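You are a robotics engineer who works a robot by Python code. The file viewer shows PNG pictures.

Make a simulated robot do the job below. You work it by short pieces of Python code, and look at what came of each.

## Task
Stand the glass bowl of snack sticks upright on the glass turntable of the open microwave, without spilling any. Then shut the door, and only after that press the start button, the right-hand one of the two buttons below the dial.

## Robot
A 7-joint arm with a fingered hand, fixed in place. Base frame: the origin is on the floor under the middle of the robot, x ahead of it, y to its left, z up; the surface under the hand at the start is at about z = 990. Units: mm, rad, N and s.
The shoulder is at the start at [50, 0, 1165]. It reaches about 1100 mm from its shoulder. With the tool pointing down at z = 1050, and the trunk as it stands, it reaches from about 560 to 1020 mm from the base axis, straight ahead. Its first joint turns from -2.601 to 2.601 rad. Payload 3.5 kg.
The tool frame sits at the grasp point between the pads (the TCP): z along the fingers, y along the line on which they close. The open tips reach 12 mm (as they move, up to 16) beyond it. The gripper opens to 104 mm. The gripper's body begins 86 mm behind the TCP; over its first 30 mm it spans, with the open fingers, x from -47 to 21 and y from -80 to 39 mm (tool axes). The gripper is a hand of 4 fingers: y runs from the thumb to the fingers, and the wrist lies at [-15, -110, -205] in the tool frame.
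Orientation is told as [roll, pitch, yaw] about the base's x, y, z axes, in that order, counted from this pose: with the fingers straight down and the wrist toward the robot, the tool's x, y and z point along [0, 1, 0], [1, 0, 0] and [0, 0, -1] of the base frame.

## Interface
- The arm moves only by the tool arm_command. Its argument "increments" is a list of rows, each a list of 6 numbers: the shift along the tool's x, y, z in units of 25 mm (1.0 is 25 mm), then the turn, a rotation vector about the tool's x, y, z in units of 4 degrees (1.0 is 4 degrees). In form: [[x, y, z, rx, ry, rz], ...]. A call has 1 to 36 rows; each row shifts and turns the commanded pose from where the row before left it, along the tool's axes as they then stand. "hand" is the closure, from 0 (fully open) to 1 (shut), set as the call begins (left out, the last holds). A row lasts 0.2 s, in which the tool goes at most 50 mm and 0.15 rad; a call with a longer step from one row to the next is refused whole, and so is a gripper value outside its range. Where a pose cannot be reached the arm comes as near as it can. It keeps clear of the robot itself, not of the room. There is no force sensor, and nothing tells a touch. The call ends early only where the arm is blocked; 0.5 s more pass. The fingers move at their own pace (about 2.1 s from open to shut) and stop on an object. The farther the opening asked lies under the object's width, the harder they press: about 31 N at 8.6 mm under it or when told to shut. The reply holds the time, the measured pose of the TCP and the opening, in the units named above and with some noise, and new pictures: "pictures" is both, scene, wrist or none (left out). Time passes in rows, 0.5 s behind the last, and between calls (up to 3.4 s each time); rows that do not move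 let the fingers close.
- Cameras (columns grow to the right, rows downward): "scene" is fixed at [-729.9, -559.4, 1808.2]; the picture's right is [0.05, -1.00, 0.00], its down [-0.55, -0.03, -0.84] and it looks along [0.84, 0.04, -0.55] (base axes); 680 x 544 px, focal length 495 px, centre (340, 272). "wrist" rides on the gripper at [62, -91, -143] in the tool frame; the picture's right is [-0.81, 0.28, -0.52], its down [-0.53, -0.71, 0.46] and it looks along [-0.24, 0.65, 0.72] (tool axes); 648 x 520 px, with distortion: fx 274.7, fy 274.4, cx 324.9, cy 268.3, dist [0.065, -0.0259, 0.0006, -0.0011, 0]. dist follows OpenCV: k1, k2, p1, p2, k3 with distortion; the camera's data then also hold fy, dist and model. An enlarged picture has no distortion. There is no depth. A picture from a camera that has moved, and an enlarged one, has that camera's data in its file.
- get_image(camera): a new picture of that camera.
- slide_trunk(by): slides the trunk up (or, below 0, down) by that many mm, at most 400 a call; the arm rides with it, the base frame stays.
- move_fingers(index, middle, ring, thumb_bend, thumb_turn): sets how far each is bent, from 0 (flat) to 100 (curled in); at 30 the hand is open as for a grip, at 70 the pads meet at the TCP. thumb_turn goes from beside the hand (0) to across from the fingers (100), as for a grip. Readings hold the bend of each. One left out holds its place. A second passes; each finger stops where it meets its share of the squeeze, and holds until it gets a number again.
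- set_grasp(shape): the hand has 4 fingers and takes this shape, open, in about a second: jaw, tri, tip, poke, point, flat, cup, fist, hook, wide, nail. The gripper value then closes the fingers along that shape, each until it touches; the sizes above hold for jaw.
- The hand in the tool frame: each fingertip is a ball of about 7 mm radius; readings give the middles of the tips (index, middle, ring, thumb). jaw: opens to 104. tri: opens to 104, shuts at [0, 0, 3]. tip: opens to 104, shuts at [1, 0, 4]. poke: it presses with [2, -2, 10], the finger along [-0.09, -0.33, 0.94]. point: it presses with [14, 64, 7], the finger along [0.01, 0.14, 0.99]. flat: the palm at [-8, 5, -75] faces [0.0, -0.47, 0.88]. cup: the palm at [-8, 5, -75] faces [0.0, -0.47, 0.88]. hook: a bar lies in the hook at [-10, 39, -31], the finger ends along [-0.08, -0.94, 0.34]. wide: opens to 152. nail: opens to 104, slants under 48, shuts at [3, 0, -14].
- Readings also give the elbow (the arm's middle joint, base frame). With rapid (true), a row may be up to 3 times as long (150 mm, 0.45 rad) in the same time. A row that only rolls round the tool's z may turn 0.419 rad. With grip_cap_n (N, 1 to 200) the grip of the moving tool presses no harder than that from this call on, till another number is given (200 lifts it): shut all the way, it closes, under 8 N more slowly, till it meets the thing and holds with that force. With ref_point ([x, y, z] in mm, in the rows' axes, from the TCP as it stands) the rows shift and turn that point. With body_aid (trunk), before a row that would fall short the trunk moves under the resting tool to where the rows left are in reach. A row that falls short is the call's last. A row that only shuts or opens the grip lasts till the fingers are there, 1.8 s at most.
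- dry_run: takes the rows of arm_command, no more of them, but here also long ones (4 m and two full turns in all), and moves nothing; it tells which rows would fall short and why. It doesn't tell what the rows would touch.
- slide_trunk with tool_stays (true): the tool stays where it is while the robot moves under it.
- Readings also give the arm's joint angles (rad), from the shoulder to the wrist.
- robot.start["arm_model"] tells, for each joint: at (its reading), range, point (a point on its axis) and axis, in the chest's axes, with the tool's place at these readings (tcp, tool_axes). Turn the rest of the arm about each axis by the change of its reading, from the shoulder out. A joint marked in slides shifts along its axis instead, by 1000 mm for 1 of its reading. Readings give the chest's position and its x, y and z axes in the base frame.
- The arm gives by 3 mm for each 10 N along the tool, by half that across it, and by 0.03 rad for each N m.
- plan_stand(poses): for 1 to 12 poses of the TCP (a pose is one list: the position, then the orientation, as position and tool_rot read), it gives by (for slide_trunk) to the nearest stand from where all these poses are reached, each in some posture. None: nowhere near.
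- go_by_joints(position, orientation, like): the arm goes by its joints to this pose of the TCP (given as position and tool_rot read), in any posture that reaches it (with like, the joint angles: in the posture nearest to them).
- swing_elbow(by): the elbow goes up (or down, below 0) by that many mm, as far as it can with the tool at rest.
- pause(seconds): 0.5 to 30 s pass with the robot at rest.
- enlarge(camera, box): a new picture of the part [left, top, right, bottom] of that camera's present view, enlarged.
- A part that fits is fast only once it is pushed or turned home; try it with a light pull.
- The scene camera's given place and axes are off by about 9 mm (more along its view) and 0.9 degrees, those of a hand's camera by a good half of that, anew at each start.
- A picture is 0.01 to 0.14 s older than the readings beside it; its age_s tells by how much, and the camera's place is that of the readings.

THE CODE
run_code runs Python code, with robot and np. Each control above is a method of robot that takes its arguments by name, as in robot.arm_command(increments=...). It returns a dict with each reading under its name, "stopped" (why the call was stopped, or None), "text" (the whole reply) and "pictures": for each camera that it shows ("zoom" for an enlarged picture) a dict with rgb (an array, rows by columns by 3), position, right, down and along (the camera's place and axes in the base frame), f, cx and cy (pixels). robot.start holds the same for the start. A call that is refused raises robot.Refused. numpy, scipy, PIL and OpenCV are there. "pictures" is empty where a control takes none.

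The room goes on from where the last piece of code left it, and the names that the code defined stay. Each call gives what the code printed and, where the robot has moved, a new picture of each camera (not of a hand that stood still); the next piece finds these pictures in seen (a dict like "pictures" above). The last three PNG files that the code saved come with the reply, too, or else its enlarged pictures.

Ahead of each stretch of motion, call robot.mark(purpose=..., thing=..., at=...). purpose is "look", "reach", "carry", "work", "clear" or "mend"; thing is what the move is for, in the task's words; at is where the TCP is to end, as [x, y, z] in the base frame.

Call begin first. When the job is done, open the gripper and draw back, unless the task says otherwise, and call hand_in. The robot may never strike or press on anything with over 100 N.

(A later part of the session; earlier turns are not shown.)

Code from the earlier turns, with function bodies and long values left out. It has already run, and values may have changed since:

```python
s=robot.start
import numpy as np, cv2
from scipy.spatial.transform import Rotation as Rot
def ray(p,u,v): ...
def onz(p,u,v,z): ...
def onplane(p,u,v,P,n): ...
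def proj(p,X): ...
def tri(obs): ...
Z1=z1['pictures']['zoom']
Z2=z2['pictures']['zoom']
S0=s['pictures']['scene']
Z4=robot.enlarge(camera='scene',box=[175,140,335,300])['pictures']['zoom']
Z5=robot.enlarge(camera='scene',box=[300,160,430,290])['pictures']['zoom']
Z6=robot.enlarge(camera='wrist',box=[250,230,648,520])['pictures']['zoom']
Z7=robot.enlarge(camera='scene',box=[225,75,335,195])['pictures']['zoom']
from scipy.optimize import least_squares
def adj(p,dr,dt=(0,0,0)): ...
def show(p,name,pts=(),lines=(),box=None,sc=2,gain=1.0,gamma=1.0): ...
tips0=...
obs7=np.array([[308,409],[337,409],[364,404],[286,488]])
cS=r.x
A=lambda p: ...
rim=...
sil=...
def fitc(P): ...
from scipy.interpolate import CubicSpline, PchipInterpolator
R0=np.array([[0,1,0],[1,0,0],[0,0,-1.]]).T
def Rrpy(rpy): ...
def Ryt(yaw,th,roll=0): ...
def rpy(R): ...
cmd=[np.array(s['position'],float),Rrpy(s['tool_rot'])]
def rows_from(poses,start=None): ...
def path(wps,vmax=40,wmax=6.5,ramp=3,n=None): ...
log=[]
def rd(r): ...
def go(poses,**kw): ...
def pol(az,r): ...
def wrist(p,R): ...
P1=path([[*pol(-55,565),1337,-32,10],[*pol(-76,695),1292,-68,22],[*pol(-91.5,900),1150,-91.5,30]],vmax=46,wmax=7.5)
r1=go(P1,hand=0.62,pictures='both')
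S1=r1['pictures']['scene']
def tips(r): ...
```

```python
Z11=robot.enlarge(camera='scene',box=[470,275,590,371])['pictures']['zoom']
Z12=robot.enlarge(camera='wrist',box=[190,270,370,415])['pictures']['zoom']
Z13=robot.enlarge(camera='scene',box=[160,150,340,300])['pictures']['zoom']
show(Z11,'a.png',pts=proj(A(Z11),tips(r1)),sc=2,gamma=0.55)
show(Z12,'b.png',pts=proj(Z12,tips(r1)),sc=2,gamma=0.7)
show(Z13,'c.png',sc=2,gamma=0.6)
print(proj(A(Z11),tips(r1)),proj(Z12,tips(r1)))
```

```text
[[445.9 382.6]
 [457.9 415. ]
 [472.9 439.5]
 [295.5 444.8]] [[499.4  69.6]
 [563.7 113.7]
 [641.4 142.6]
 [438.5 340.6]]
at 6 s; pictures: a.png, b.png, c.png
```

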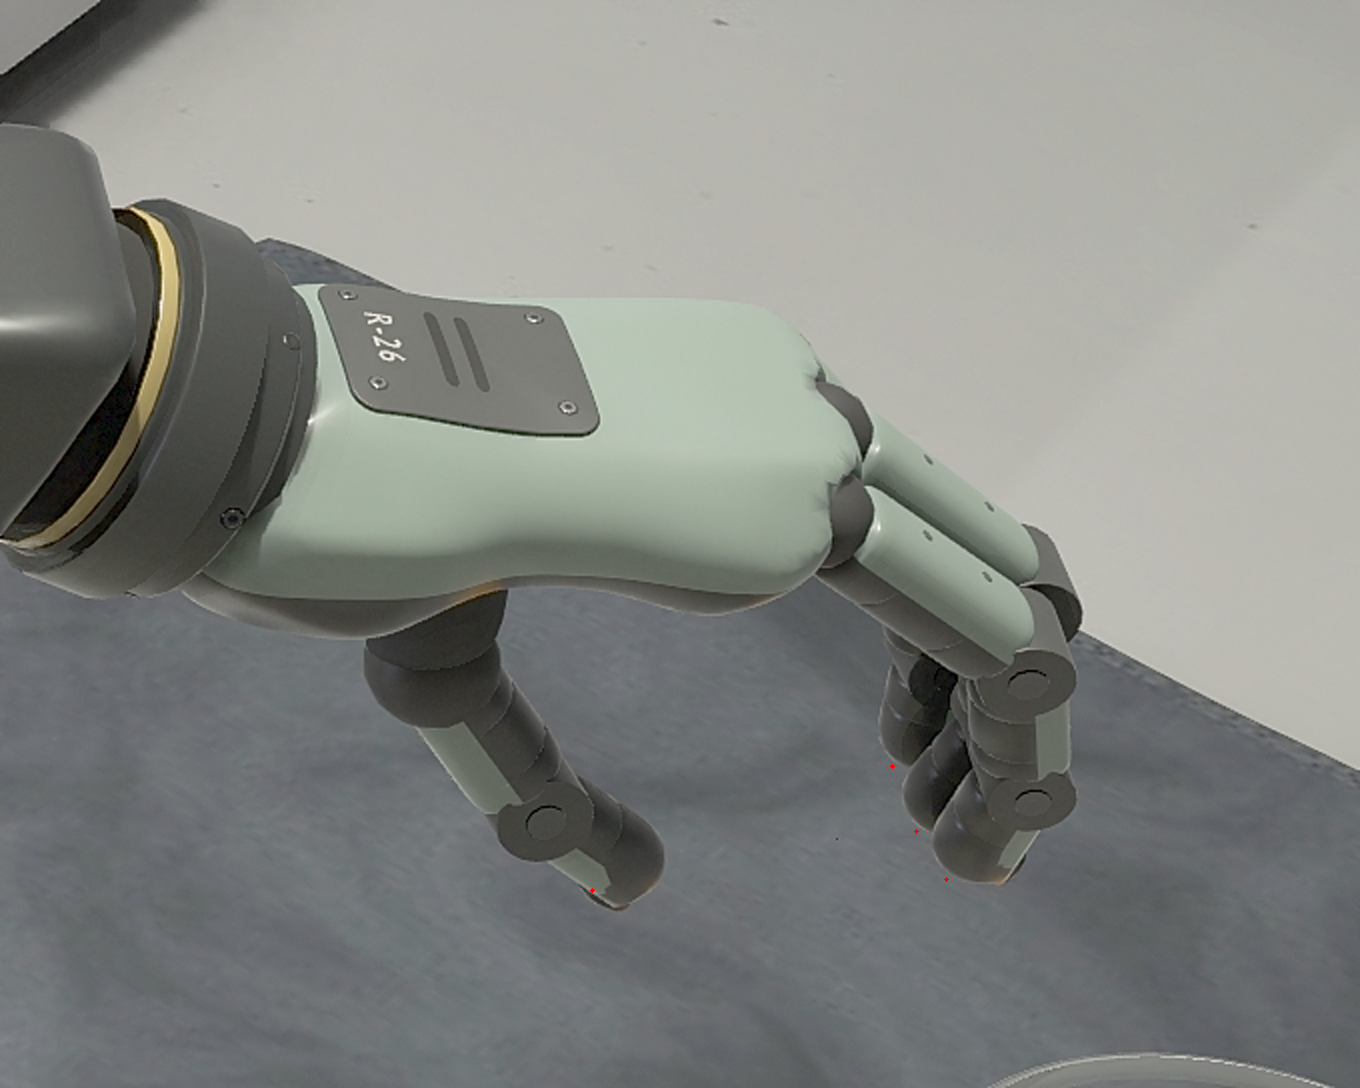

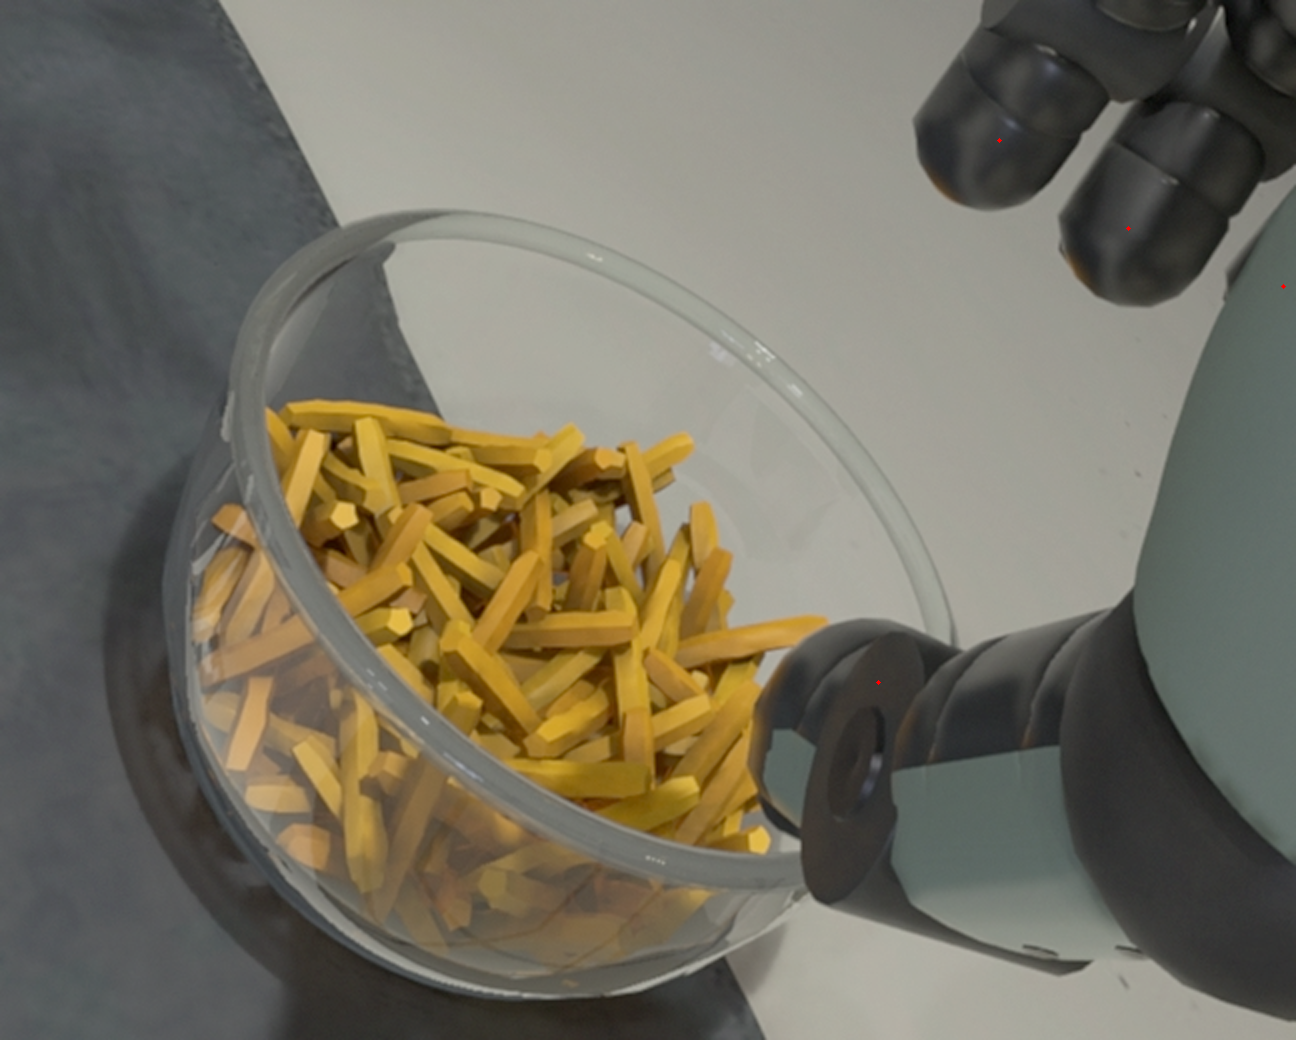

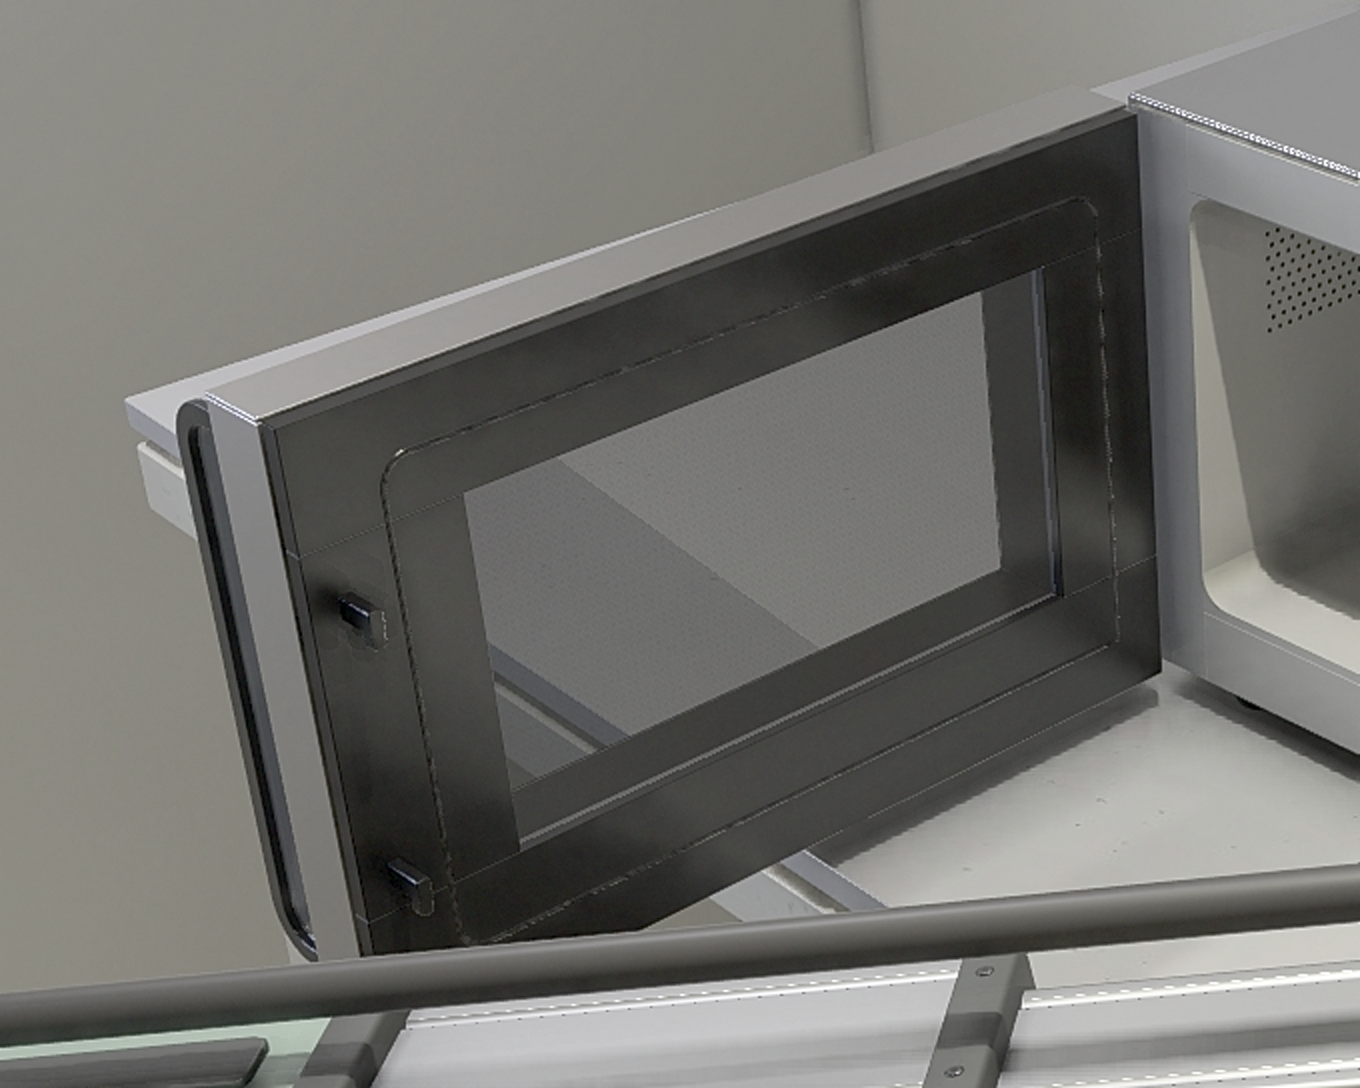

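```python
Z14=robot.enlarge(camera='wrist',box=[150,220,410,450])['pictures']['zoom']
show(Z14,'a.png',sc=2,gamma=0.7)
show(Z1,'b.png',sc=2,gamma=0.7)
show(Z6,'c.png',sc=2,gamma=0.8)
```

```text
at 6 s; pictures: a.png, b.png, c.png
```

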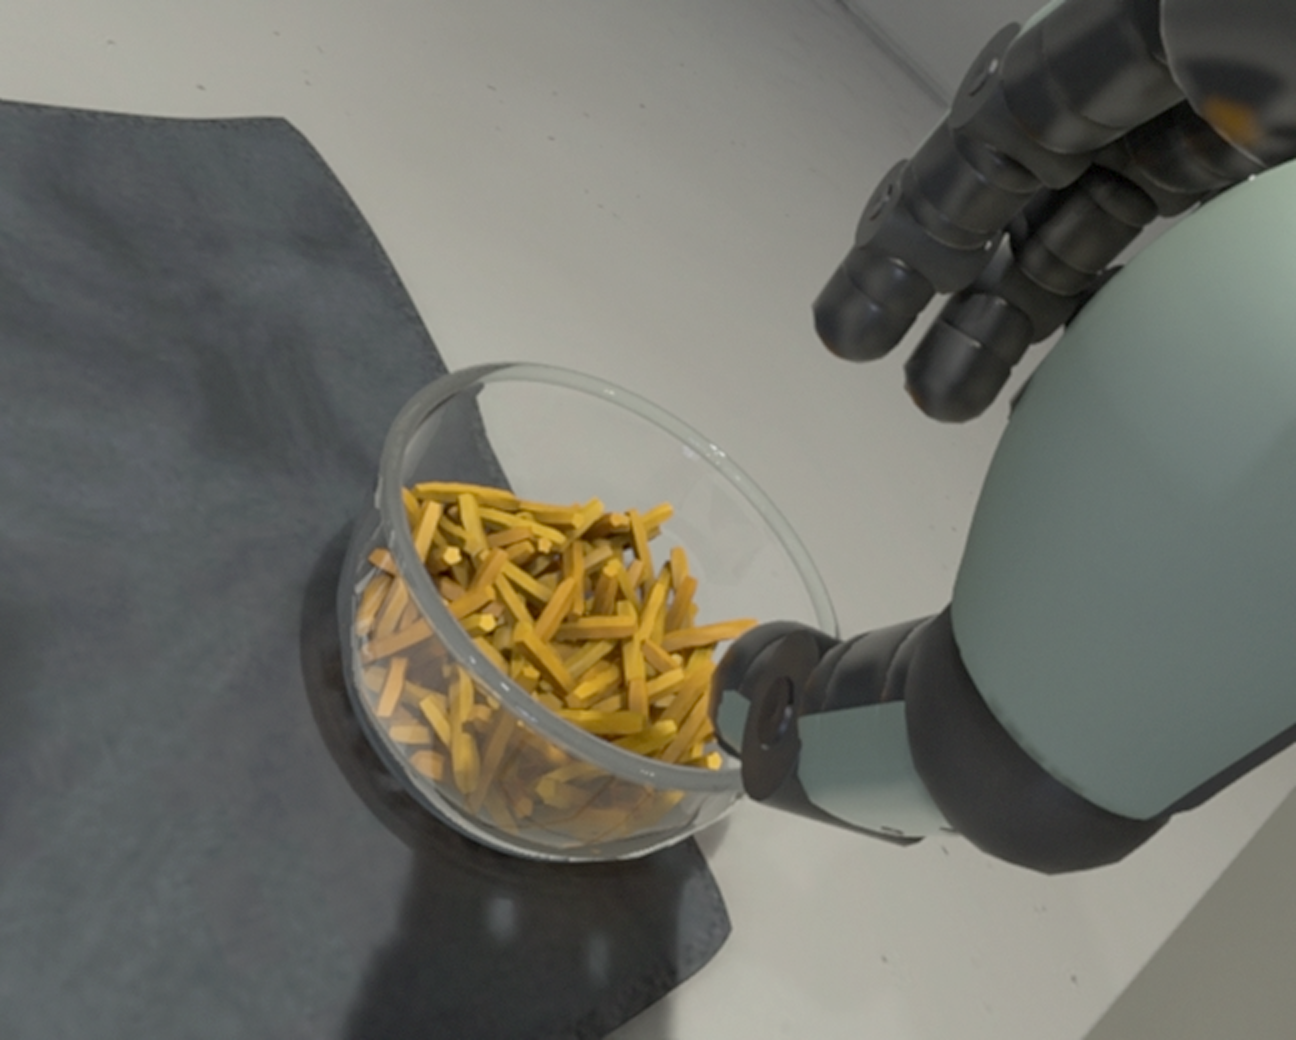

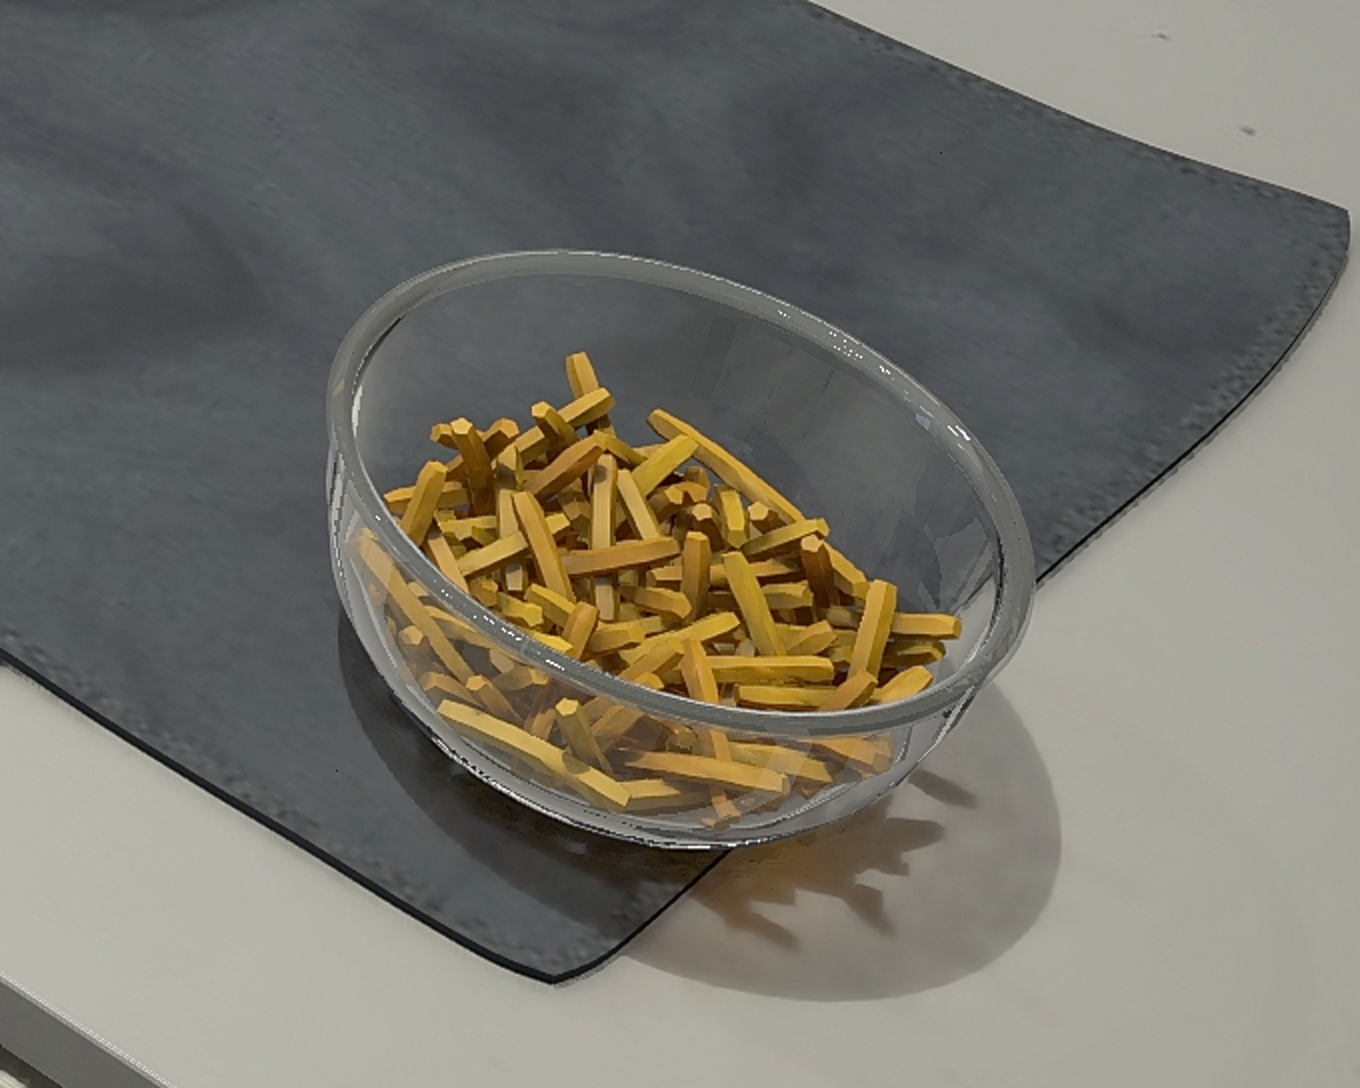

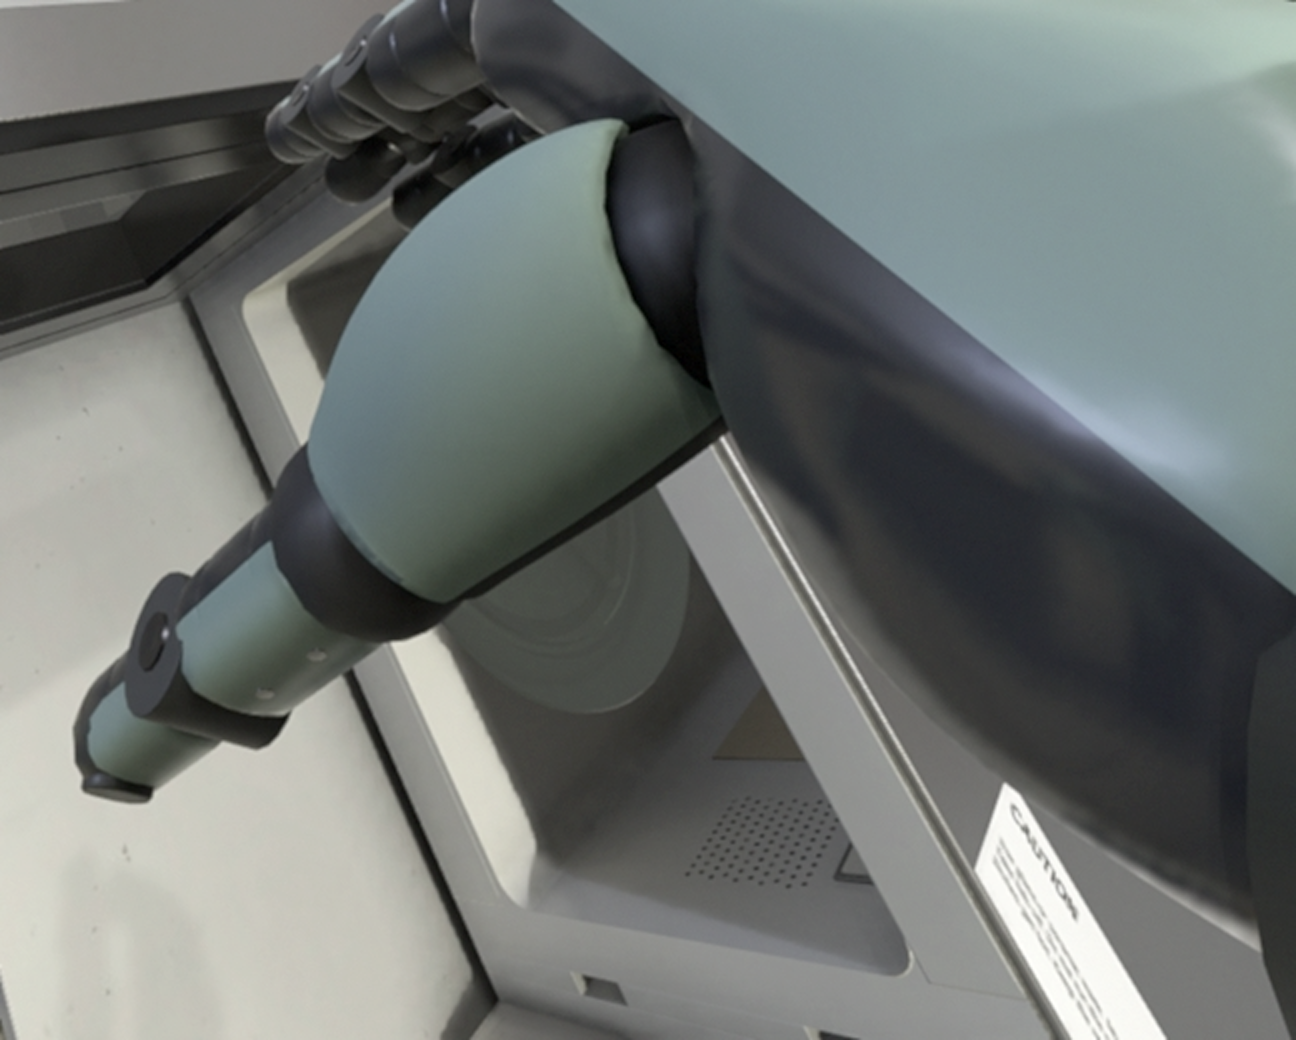

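```python
def adjW(p,c):
    B=np.array([p['right'],p['down'],p['along']],float).T
    return adj(p,B@c[:3],B@c[3:])
h=lambda u,v:((u+.5)/2-.5,(v+.5)/2-.5)
def cam(p,cs,cw): return adj(p,cs[:3],cs[3:]) if np.linalg.norm(np.array(p['position'])-S0['position'])<1 else adjW(p,cw)
def angres(q,X,uv):
    o,d=ray(q,*uv);e=X-o;e=e/np.linalg.norm(e);c=np.cross(d,e);return c*np.linalg.norm(X-o)
known=[(Z7,tips0[i],obs7[i],1.2) for i in range(4)]
T1=tips(r1)
known+=[(Z11,T1[i],h(*uv),1.0) for i,uv in enumerate([(917,728),(943,792),(975,842),(622,860)])]
known+=[(Z12,T1[0],h(992,132),0.7),(Z12,T1[1],h(1140,228),0.7)]
LM=dict(sp1=[(Z1,h(1247,131)),(Z14,h(201,88))],sp2=[(Z1,h(1160,36)),(Z14,h(111,42))],mfar=[(Z1,h(1348,210)),(Z14,h(283,117))],mnear=[(Z1,h(554,975)),(Z14,h(731,928))],
 lfl=[(Z5,(474,134)),(Z6,h(975,869))],lbl=[(Z5,(521,110)),(Z6,h(1004,783))],hb=[(Z5,(137,340)),(Z6,h(186,296))])
rimW=np.array([h(*q) for q in [(232,400),(245,325),(290,258),(360,220),(440,209),(550,228),(660,275),(780,360),(870,455),(930,555),(956,635),(790,888),(700,886),(600,860),(480,800),(380,715),(290,600),(243,490)]])
def torus_res(q,uvs,C,Rm,rb):
    a=np.linspace(0,2*np.pi,720);P=np.c_[C[0]+Rm*np.cos(a),C[1]+Rm*np.sin(a),np.full(720,C[2])];out=[]
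    for uv in uvs:
        o,d=ray(q,*uv);E=P-o;out.append(np.linalg.norm(E-np.outer(E@d,d),axis=1).min()-rb)
    return np.array(out)
names=list(LM)
def F(x):
    cs,cw=x[:6],x[6:12];C=x[12:15];Rm=x[15];rb=x[16];L=x[17:].reshape(-1,3);r=[cs[:3]/0.01,cs[3:]/6,cw[:3]/0.006,cw[3:]/3.5,[(rb-2.3)/0.4]]
    for p,X,uv,sg in known: r.append(angres(cam(p,cs,cw),X,uv)/sg)
    for n,X in zip(names,L):
        for p,uv in LM[n]: r.append(angres(cam(p,cs,cw),X,uv)/1.2)
    r.append(torus_res(cam(Z1,cs,cw),rim,C,Rm,rb)/1.0);r.append(torus_res(cam(Z12,cs,cw),rimW,C,Rm,rb)/1.0)
    r.append([(L[0,2]-L[1,2])/0.5,(L[2,2]-L[3,2])/1,(L[2,2]-L[0,2]-2)/1.5,(L[4,2]-L[5,2])/0.5])
    return np.concatenate(r)
L0=[tri([(cam(p,cS,np.zeros(6)),*uv) for p,uv in LM[n]])[0] for n in names]
x0=np.r_[cS,np.zeros(6),20,-1018,1048,60,2.3,np.ravel(L0)]
sol=least_squares(F,x0,x_scale=np.r_[[.01]*3,[5]*3,[.01]*3,[5]*3,[3]*(len(x0)-12)])
x=sol.x;cS=x[:6];cW=x[6:12];print(sol.cost,x[:3]*57.3,x[3:6],x[6:9]*57.3,x[9:12],x[12:17])
for n,X in zip(names,x[17:].reshape(-1,3)):print(n,X)
print(sol.fun)
C_=lambda p:cam(p,cS,cW)
bowl=x[12:17].copy()
```

```text
21.130441752990286 [ 0.8 -0.4 -0.2] [-1.7  7.9 -3.1] [-0.  -0.  -0.4] [ 0.2  1.2 11.2] [   10.9 -1005.7  1046.3    61.8     1.3]
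sp1 [  179.  -1201.3   988.2]
sp2 [  209.9 -1196.2   988.2]
mfar [  151.9 -1209.7   990.6]
mnear [ -58.5 -971.   990.9]
lfl [ 480.5 -639.5 1275.2]
lbl [ 515.6 -671.1 1275.2]
hb [ 678.4 -400.7 1013.4]
[ 1.3 -0.7 -0.3 -0.3  1.3 -0.5 -0.1 -0.  -1.1  0.1  0.3  3.2 -2.5 -0.1
  0.3 -0.  -0.3  0.8 -0.4 -0.1  0.2 -0.1  0.5 -1.3  0.7 -0.2  0.3 -0.5
 -0.1  0.3 -0.4 -0.1  0.  -0.2  0.1 -0.4  0.3 -0.1  0.4 -0.8  0.5 -0.5
  0.6 -0.1 -0.3  0.1  0.1  0.1 -0.2 -0.2 -0.4  0.   0.4  0.2 -0.2 -0.1
 -0.3  0.1  0.1  0.1 -0.2  0.5  0.5  0.1 -0.3 -0.2  0.4 -0.  -0.2  0.
  0.   0.1 -0.1  0.1  0.8  0.1 -0.5 -0.3  0.2 -0.2 -0.4 -0.5  0.5  0.4
  0.2 -0.5 -0.6  0.   0.1  0.2 -0.3 -0.2 -0.2 -0.6 -0.7  0.1  0.4  0.5
  0.2  0.2  0.1  0.2 -1.  -0.8 -0.2 -0.3 -0.7 -0.4 -0.6 -1.  -1.  -0.7
 -0.3  0.   0.5  0.6  0.6  0.5  0.4  0.4  0.5  0.  -0.4 -1.   0.  -0.3
  0.3 -0.1]
at 6 s; pictures: none, as the robot has not moved
```

```python
Ft=np.array([0.6,-58.5,2.2])
def F(x):
    cs,cw=x[:6],x[6:12];C=x[12:15];Rm=x[15];rb=x[16];L=x[17:].reshape(-1,3);r=[cs[:3]/0.01,cs[3:]/[9,6,6],cw[:3]/0.006,cw[3:]/[3.5,3.5,10],[(rb-2.0)/0.2]]
    for p,X,uv,sg in known: r.append(angres(cam(p,cs,cw),X,uv)/sg)
    for n,X in zip(names,L):
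        for p,uv in LM[n]: r.append(angres(cam(p,cs,cw),X,uv)/1.2)
    r.append(torus_res(cam(Z1,cs,cw),rim,C,Rm,rb)/1.0);r.append(torus_res(cam(Z12,cs,cw),rimW,C,Rm,rb)/1.0)
    r.append([(L[0,2]-L[1,2])/0.5,(L[2,2]-L[3,2])/1,(L[2,2]-L[0,2]-2)/1.5,(L[4,2]-L[5,2])/0.5])
    return np.concatenate(r)
sol=least_squares(F,x,x_scale=np.r_[[.01]*3,[5]*3,[.01]*3,[5]*3,[3]*(len(x0)-12)])
x=sol.x;cS=x[:6];cW=x[6:12];print(sol.cost,x[:3]*57.3,x[3:6],x[6:9]*57.3,x[9:12],x[12:17])
for n,X in zip(names,x[17:].reshape(-1,3)):print(n,X)
bowl=x[12:17].copy()
silW=np.array([h(*q) for q in [(222,410),(190,490),(166,570),(168,660),(195,770),(250,865),(330,935),(420,980),(520,998),(620,992),(700,968),(770,925)]])
for q,S in((C_(Z1),sil),(C_(Z12),silW)):
    print([(int(d),round(float(np.hypot(*(np.array([onz(q,u,v,bowl[2]-d) for u,v in S])[:,:2]-bowl[:2]).T).min()),1)) for d in np.arange(4,64,5)])
# finger joints in the tool frame (side faces)
Rt=Rrpy(r1['tool_rot']);pt=np.array(r1['position'])
def tool_pt(uv,xx): return Rt.T@(onplane(C_(Z11),*h(*uv),pt+Rt[:,0]*xx,Rt[:,0])-pt)
print('ring tip',tool_pt((975,842),-27.6),'DIP',tool_pt((1034,803),-36.5),'PIP',tool_pt((1029,684),-38))
print('thumb tip',tool_pt((622,860),0),'IP',tool_pt((546,822),-9.5),'MP',tool_pt((432,665),0))
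for n,uv,xx in[('plate',(533,318),0),('plate',(567,407),-27),('plate',(347,295),-2),('plate',(378,383),-27),('knuckle',(850,400),-11),('flange top',(190,250),-15),('flange top',(240,260),-15)]:
    t=tool_pt(uv,xx);print(n,t,'up,fwd',(Rt@t)[2],-(Rt@t)[1])
a=np.linspace(0,2*np.pi,100)
circ=lambda C,r,z:np.c_[C[0]+r*np.cos(a),C[1]+r*np.sin(a),np.full(100,z)]
show(Z12,'a.png',lines=[proj(C_(Z12),circ(bowl,bowl[3],bowl[2])),proj(C_(Z12),circ(bowl,53,bowl[2]-25))],pts=proj(C_(Z12),[[bowl[0]+53*np.cos(t),bowl[1]+53*np.sin(t),bowl[2]-25] for t in np.radians([60,75,90,105,120])]),sc=2,gamma=0.7)
show(Z1,'b.png',lines=[proj(C_(Z1),circ(bowl,bowl[3],bowl[2])),proj(C_(Z1),circ(bowl,53,bowl[2]-25))],pts=proj(C_(Z1),[[bowl[0]+53*np.cos(t),bowl[1]+53*np.sin(t),bowl[2]-25] for t in np.radians([60,75,90,105,120])]),box=(140,100,540,440),sc=3,gamma=0.7)
```

```text
17.38489261858211 [ 0.8 -0.4 -0.2] [-1.4  7.5 -2.3] [-0.  -0.  -0.4] [ 0.4  1.6 13. ] [   11.  -1006.4  1046.     61.7     1.6]
sp1 [  178.2 -1200.9   988.6]
sp2 [  209.  -1195.8   988.6]
mfar [  151.2 -1209.4   991. ]
mnear [ -58.6 -971.4  991.3]
lfl [ 481.7 -639.5 1274.3]
lbl [ 516.8 -671.2 1274.3]
hb [ 678.8 -400.7 1012.9]
[(4, 60.2), (9, 58.3), (14, 56.8), (19, 55.8), (24, 55.3), (29, 54.2), (34, 52.9), (39, 50.3), (44, 47.5), (49, 43.5), (54, 38.4), (59, 33.3)]
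[(4, 59.7), (9, 57.6), (14, 56.1), (19, 55.3), (24, 54.8), (29, 53.3), (34, 52.4), (39, 50.9), (44, 47.9), (49, 45.1), (54, 41.2), (59, 37.2)]
ring tip [-27.6  28.1   0. ] DIP [-36.5  39.4 -12.7] PIP [-38.   46.4 -39.1]
thumb tip [ -0.  -27.1   4. ] IP [ -9.5 -34.6 -19. ] MP [ -0.  -40.4 -52.5]
plate [  -0.     0.1 -114.9] up,fwd 99.52540856896823 -57.340045325149376
plate [ -27.     0.3 -117.1] up,fwd 101.64014930585674 -59.085019424753106
plate [  -2.   -24.5 -134.7] up,fwd 104.37127100524933 -88.64162516898601
plate [ -27.   -24.2 -135.4] up,fwd 105.13694653062178 -89.42908106337164
knuckle [-11.   39.7 -84.6] up,fwd 93.11226532866223 -8.294788377864846
flange top [ -15.   -42.  -164.7] up,fwd 121.58711434350128 -119.11354585419893
flange top [ -15.   -35.7 -159.1] up,fwd 119.9360158613176 -110.94564893016715
at 6 s; pictures: a.png, b.png
```

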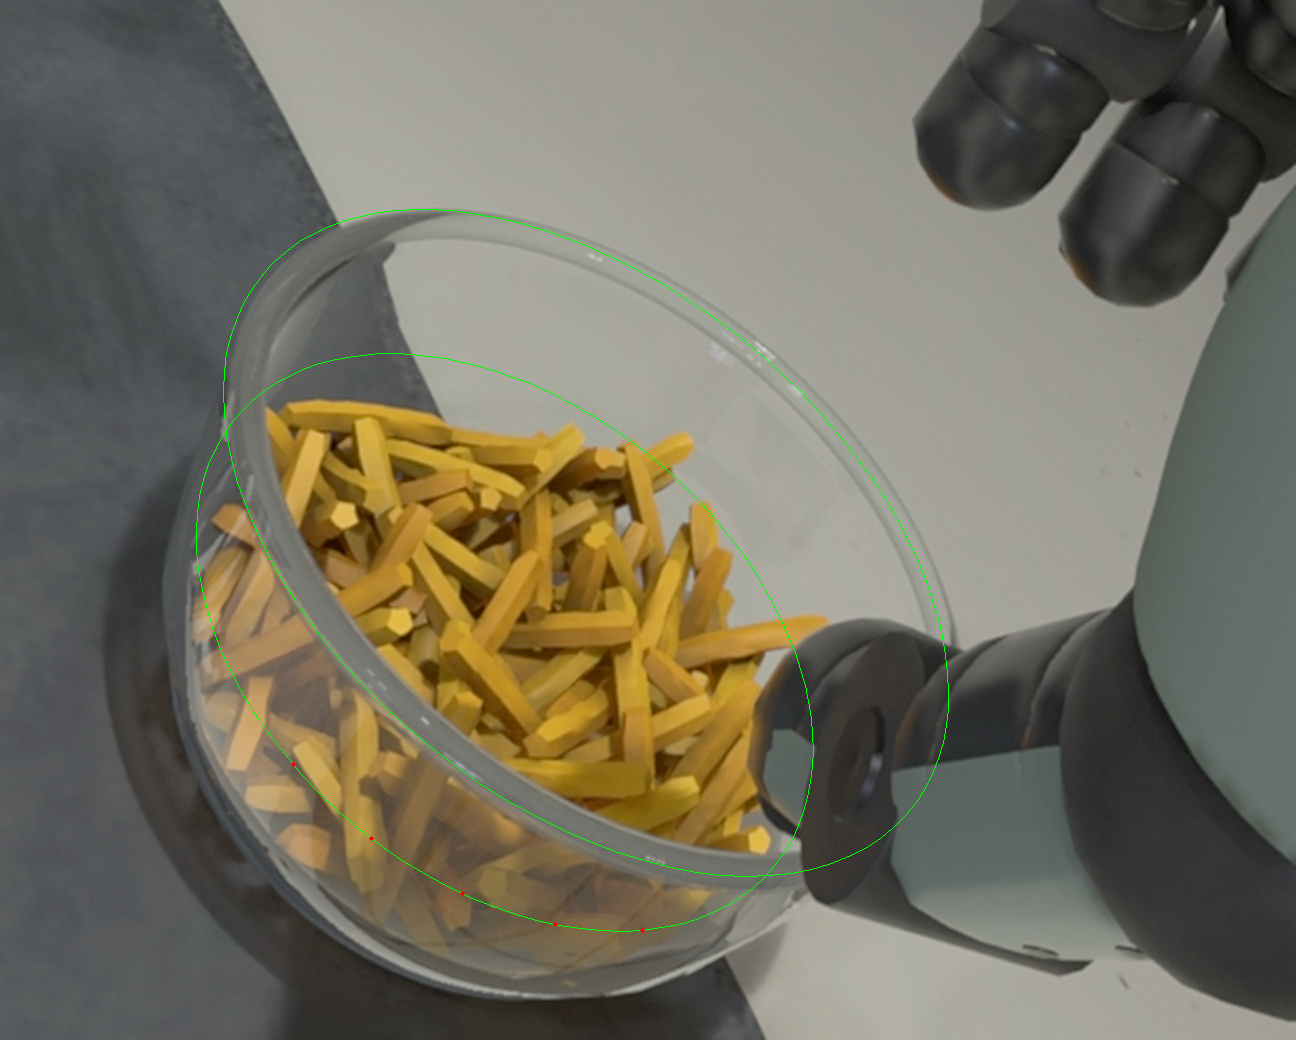

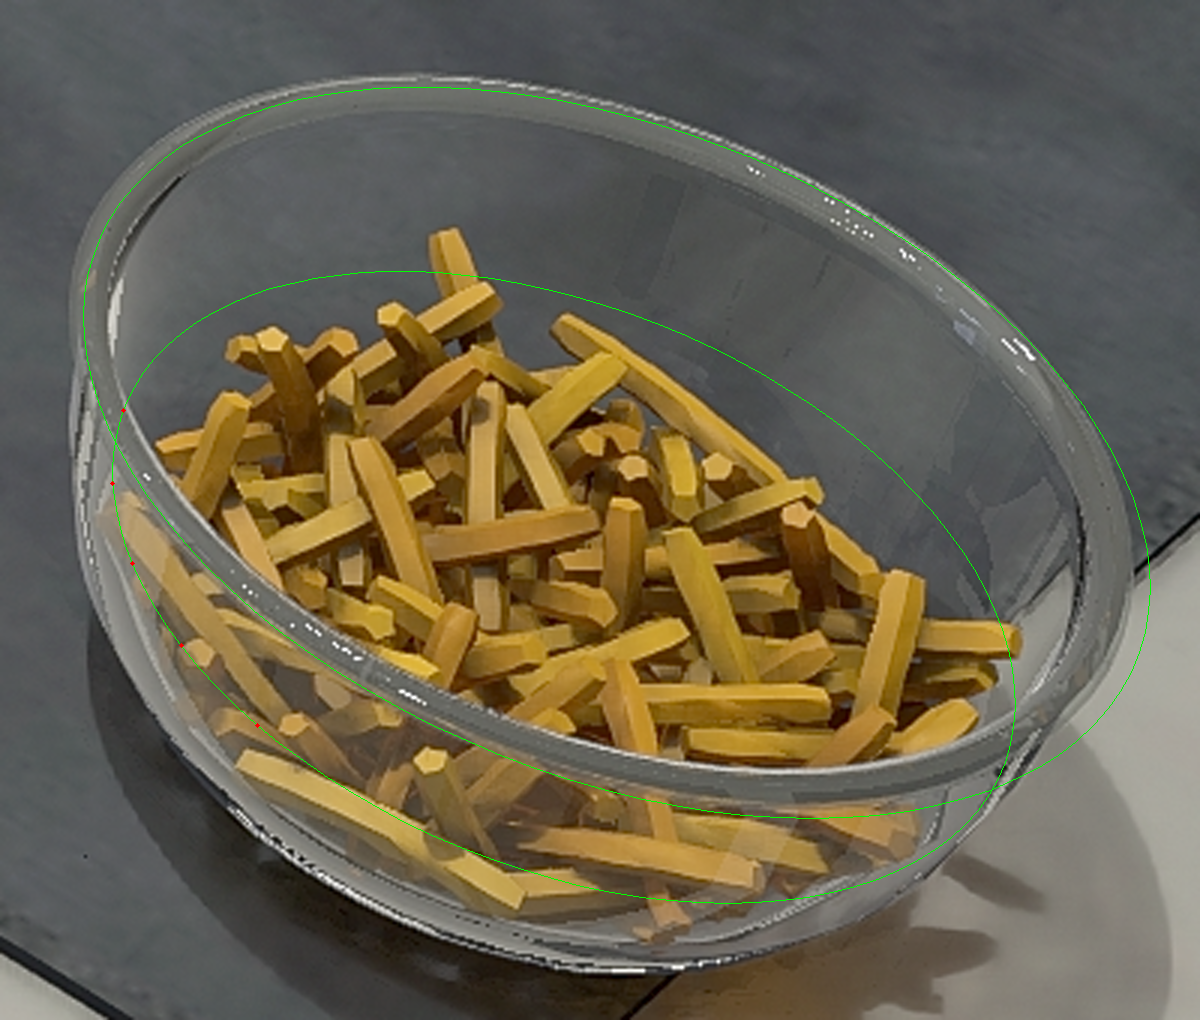

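```python
def torus_res(q,uvs,C,Rm,rb):
    a=np.linspace(0,2*np.pi,1440);P=np.c_[C[0]+Rm*np.cos(a),C[1]+Rm*np.sin(a),np.full(1440,C[2])];out=[]
    for uv in uvs:
        o,d=ray(q,*uv);E=P-o;X=o+d*(C[2]-o[2])/d[2];sg=np.sign(np.hypot(*(X[:2]-C[:2]))-Rm)
        out.append(sg*np.linalg.norm(E-np.outer(E@d,d),axis=1).min()-rb)
    return np.array(out)
x[15]=59;x[16]=2
sol=least_squares(F,x,x_scale=np.r_[[.01]*3,[5]*3,[.01]*3,[5]*3,[3]*(len(x0)-12)],diff_step=None)
x=sol.x;cS=x[:6];cW=x[6:12];print(sol.cost,x[:3]*57.3,x[3:6],x[6:9]*57.3,x[9:12],x[12:17])
for n,X in zip(names,x[17:].reshape(-1,3)):print(n,X)
bowl=x[12:17].copy()
for q,S in((C_(Z1),sil),(C_(Z12),silW)):
    print([(int(d),round(float(np.hypot(*(np.array([onz(q,u,v,bowl[2]-d) for u,v in S])[:,:2]-bowl[:2]).T).min()),1)) for d in np.arange(4,64,5)])
def ov(Z,name,**kw):
    show(Z,name,lines=[proj(C_(Z),circ(bowl,bowl[3],bowl[2])),proj(C_(Z),circ(bowl,52,bowl[2]-25))],pts=proj(C_(Z),[[bowl[0]+52*np.cos(t),bowl[1]+52*np.sin(t),bowl[2]-25] for t in np.radians([60,75,90,105,120])]),gamma=0.7,**kw)
ov(Z12,'a.png',sc=2);ov(Z1,'b.png',box=(140,100,540,440),sc=3)
```

```text
10.739289787851718 [ 0.8 -0.4 -0.2] [-1.2  6.3 -2.5] [-0.1 -0.1 -0.4] [ 0.5  1.2 14.4] [   10.  -1003.2  1048.5    59.1     2. ]
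sp1 [  177.1 -1199.7   989. ]
sp2 [  207.8 -1194.5   989. ]
mfar [  150.3 -1208.2   991.2]
mnear [ -58.6 -971.3  991.5]
lfl [ 482.5 -639.6 1273.7]
lbl [ 517.5 -671.2 1273.7]
hb [ 678.  -400.5 1013.4]
[(4, 62.2), (9, 60.2), (14, 58.7), (19, 57.6), (24, 56.5), (29, 55.5), (34, 53.4), (39, 50.9), (44, 48.0), (49, 44.2), (54, 39.3), (59, 34.2)]
[(4, 60.4), (9, 58.4), (14, 57.0), (19, 56.2), (24, 55.5), (29, 54.1), (34, 53.3), (39, 51.2), (44, 48.3), (49, 45.0), (54, 40.7), (59, 36.1)]
at 6 s; pictures: a.png, b.png
```

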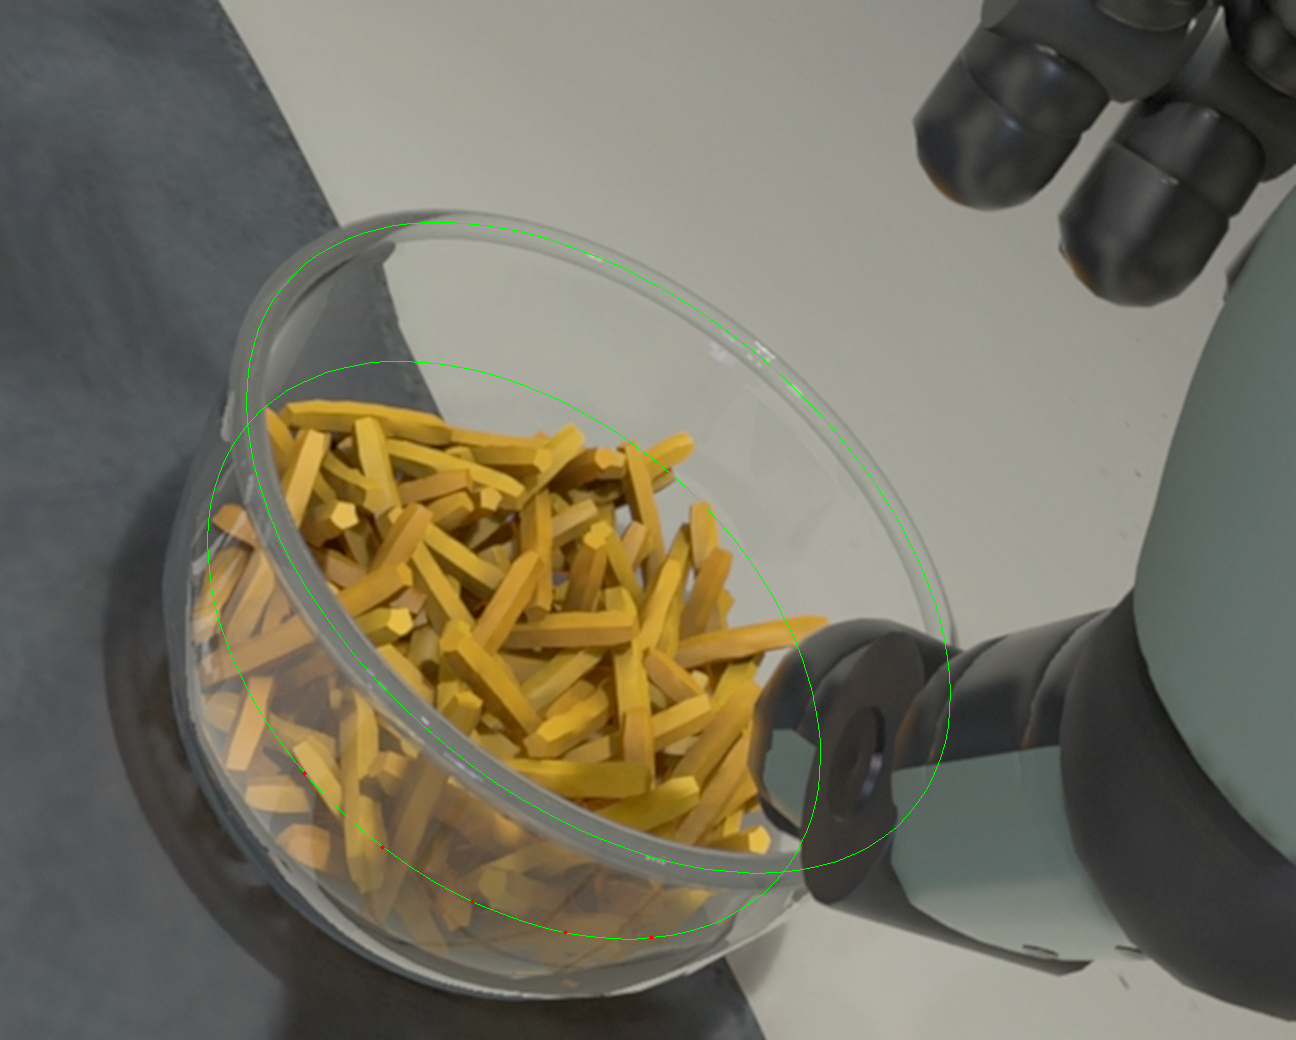

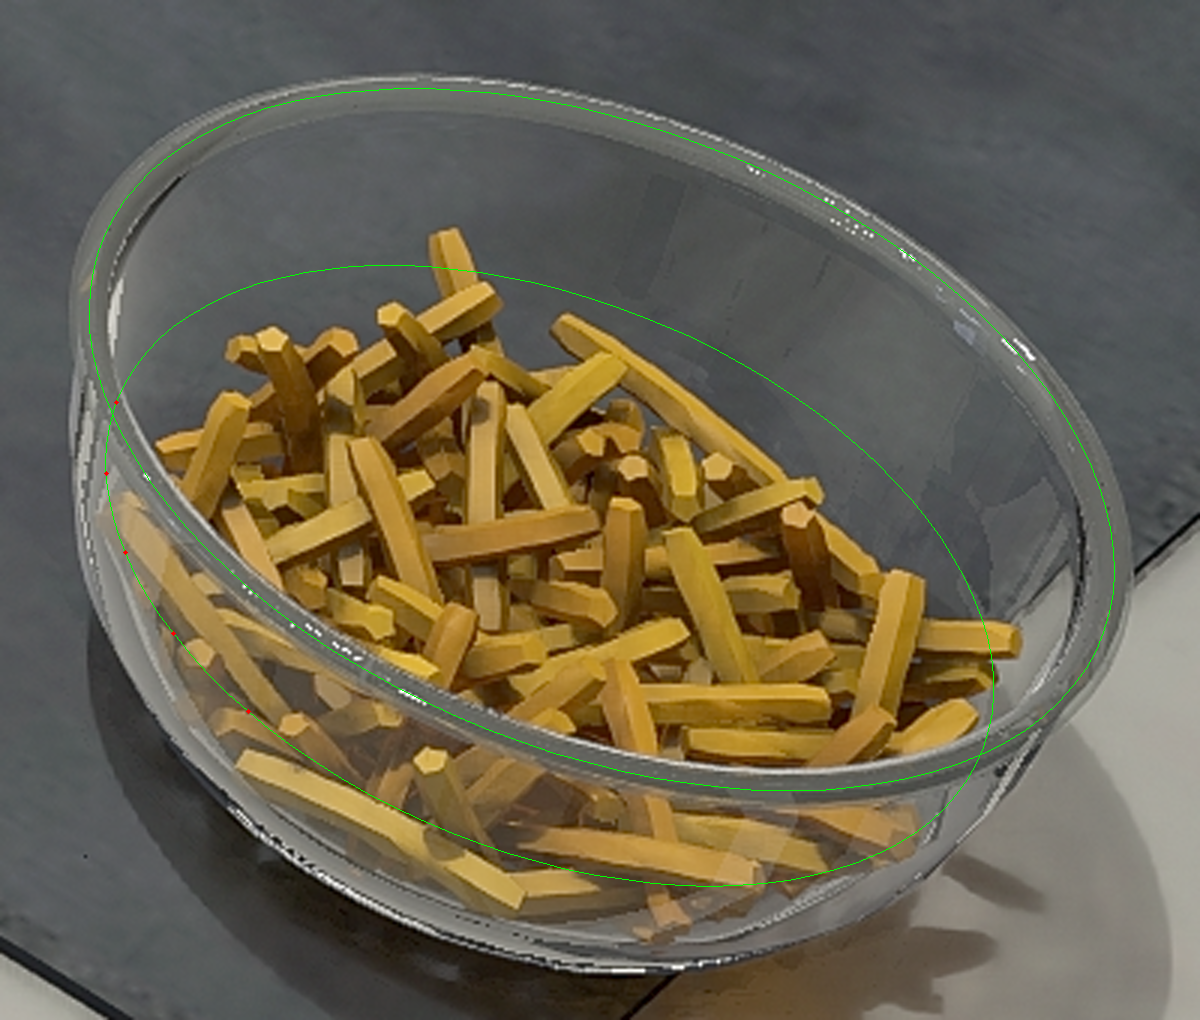

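```python
yaw=-83.;f=np.array([np.cos(np.radians(yaw)),np.sin(np.radians(yaw)),0]);l=np.array([-f[1],f[0],0])
G=np.array([bowl[0],bowl[1],1032.5])-56.5*f+6*l
print(G)
P2=path([[*(G-9*f+[0,0,48]),yaw,30],[*G,yaw,30]],vmax=24,ramp=3)
print(len(P2),[p for p,_ in P2])
robot.mark(purpose='reach',thing='glass bowl of snack sticks',at=[float(v) for v in G])
r2=go(P2)
Z15=robot.enlarge(camera='wrist',box=[190,200,430,450])['pictures']['zoom']
Z16=robot.enlarge(camera='scene',box=[505,335,630,435])['pictures']['zoom']
ov(Z15,'a.png',sc=2);ov(Z16,'b.png',sc=2)
```

```text
[   9.1 -946.4 1032.5]
9 [array([  24.5, -902.9, 1146. ]), array([  20.8, -909.1, 1137.8]), array([  15.9, -917.8, 1124.8]), array([  10.7, -927.9, 1106.2]), array([   8.1, -935.9, 1086. ]), array([   8. , -941.4, 1064.9]), array([   8.3, -944.5, 1048.8]), array([   8.8, -946. , 1037.9]), array([   9.1, -946.4, 1032.5])]
{'time_s': 8.1, 'stopped': None, 'position': [10.5, -946.3, 1033.6], 'finger_gap': 40.1, 'bend': [55.0, 55.0, 54.0, 54.0, 100.0], 'fingertips': [[5.5, 26.9, 3.6], [-10.8, 26.5, 3.9], [-27.6, 28.1, 0.2], [0.0, -27.4, 3.4]], 'joint angles': [1.674, 1.562, 0.176, 0.176, 0.482, -0.449, -0.531], 'chest position': [-0.8, -1.4, 1164.5]} ypr [-83.3 -29.7  -0.1]
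cmd [   9.1 -946.4 1032.5] [-83. -30.   0.]
at 8 s; pictures: scene, wrist, a.png, b.png
```

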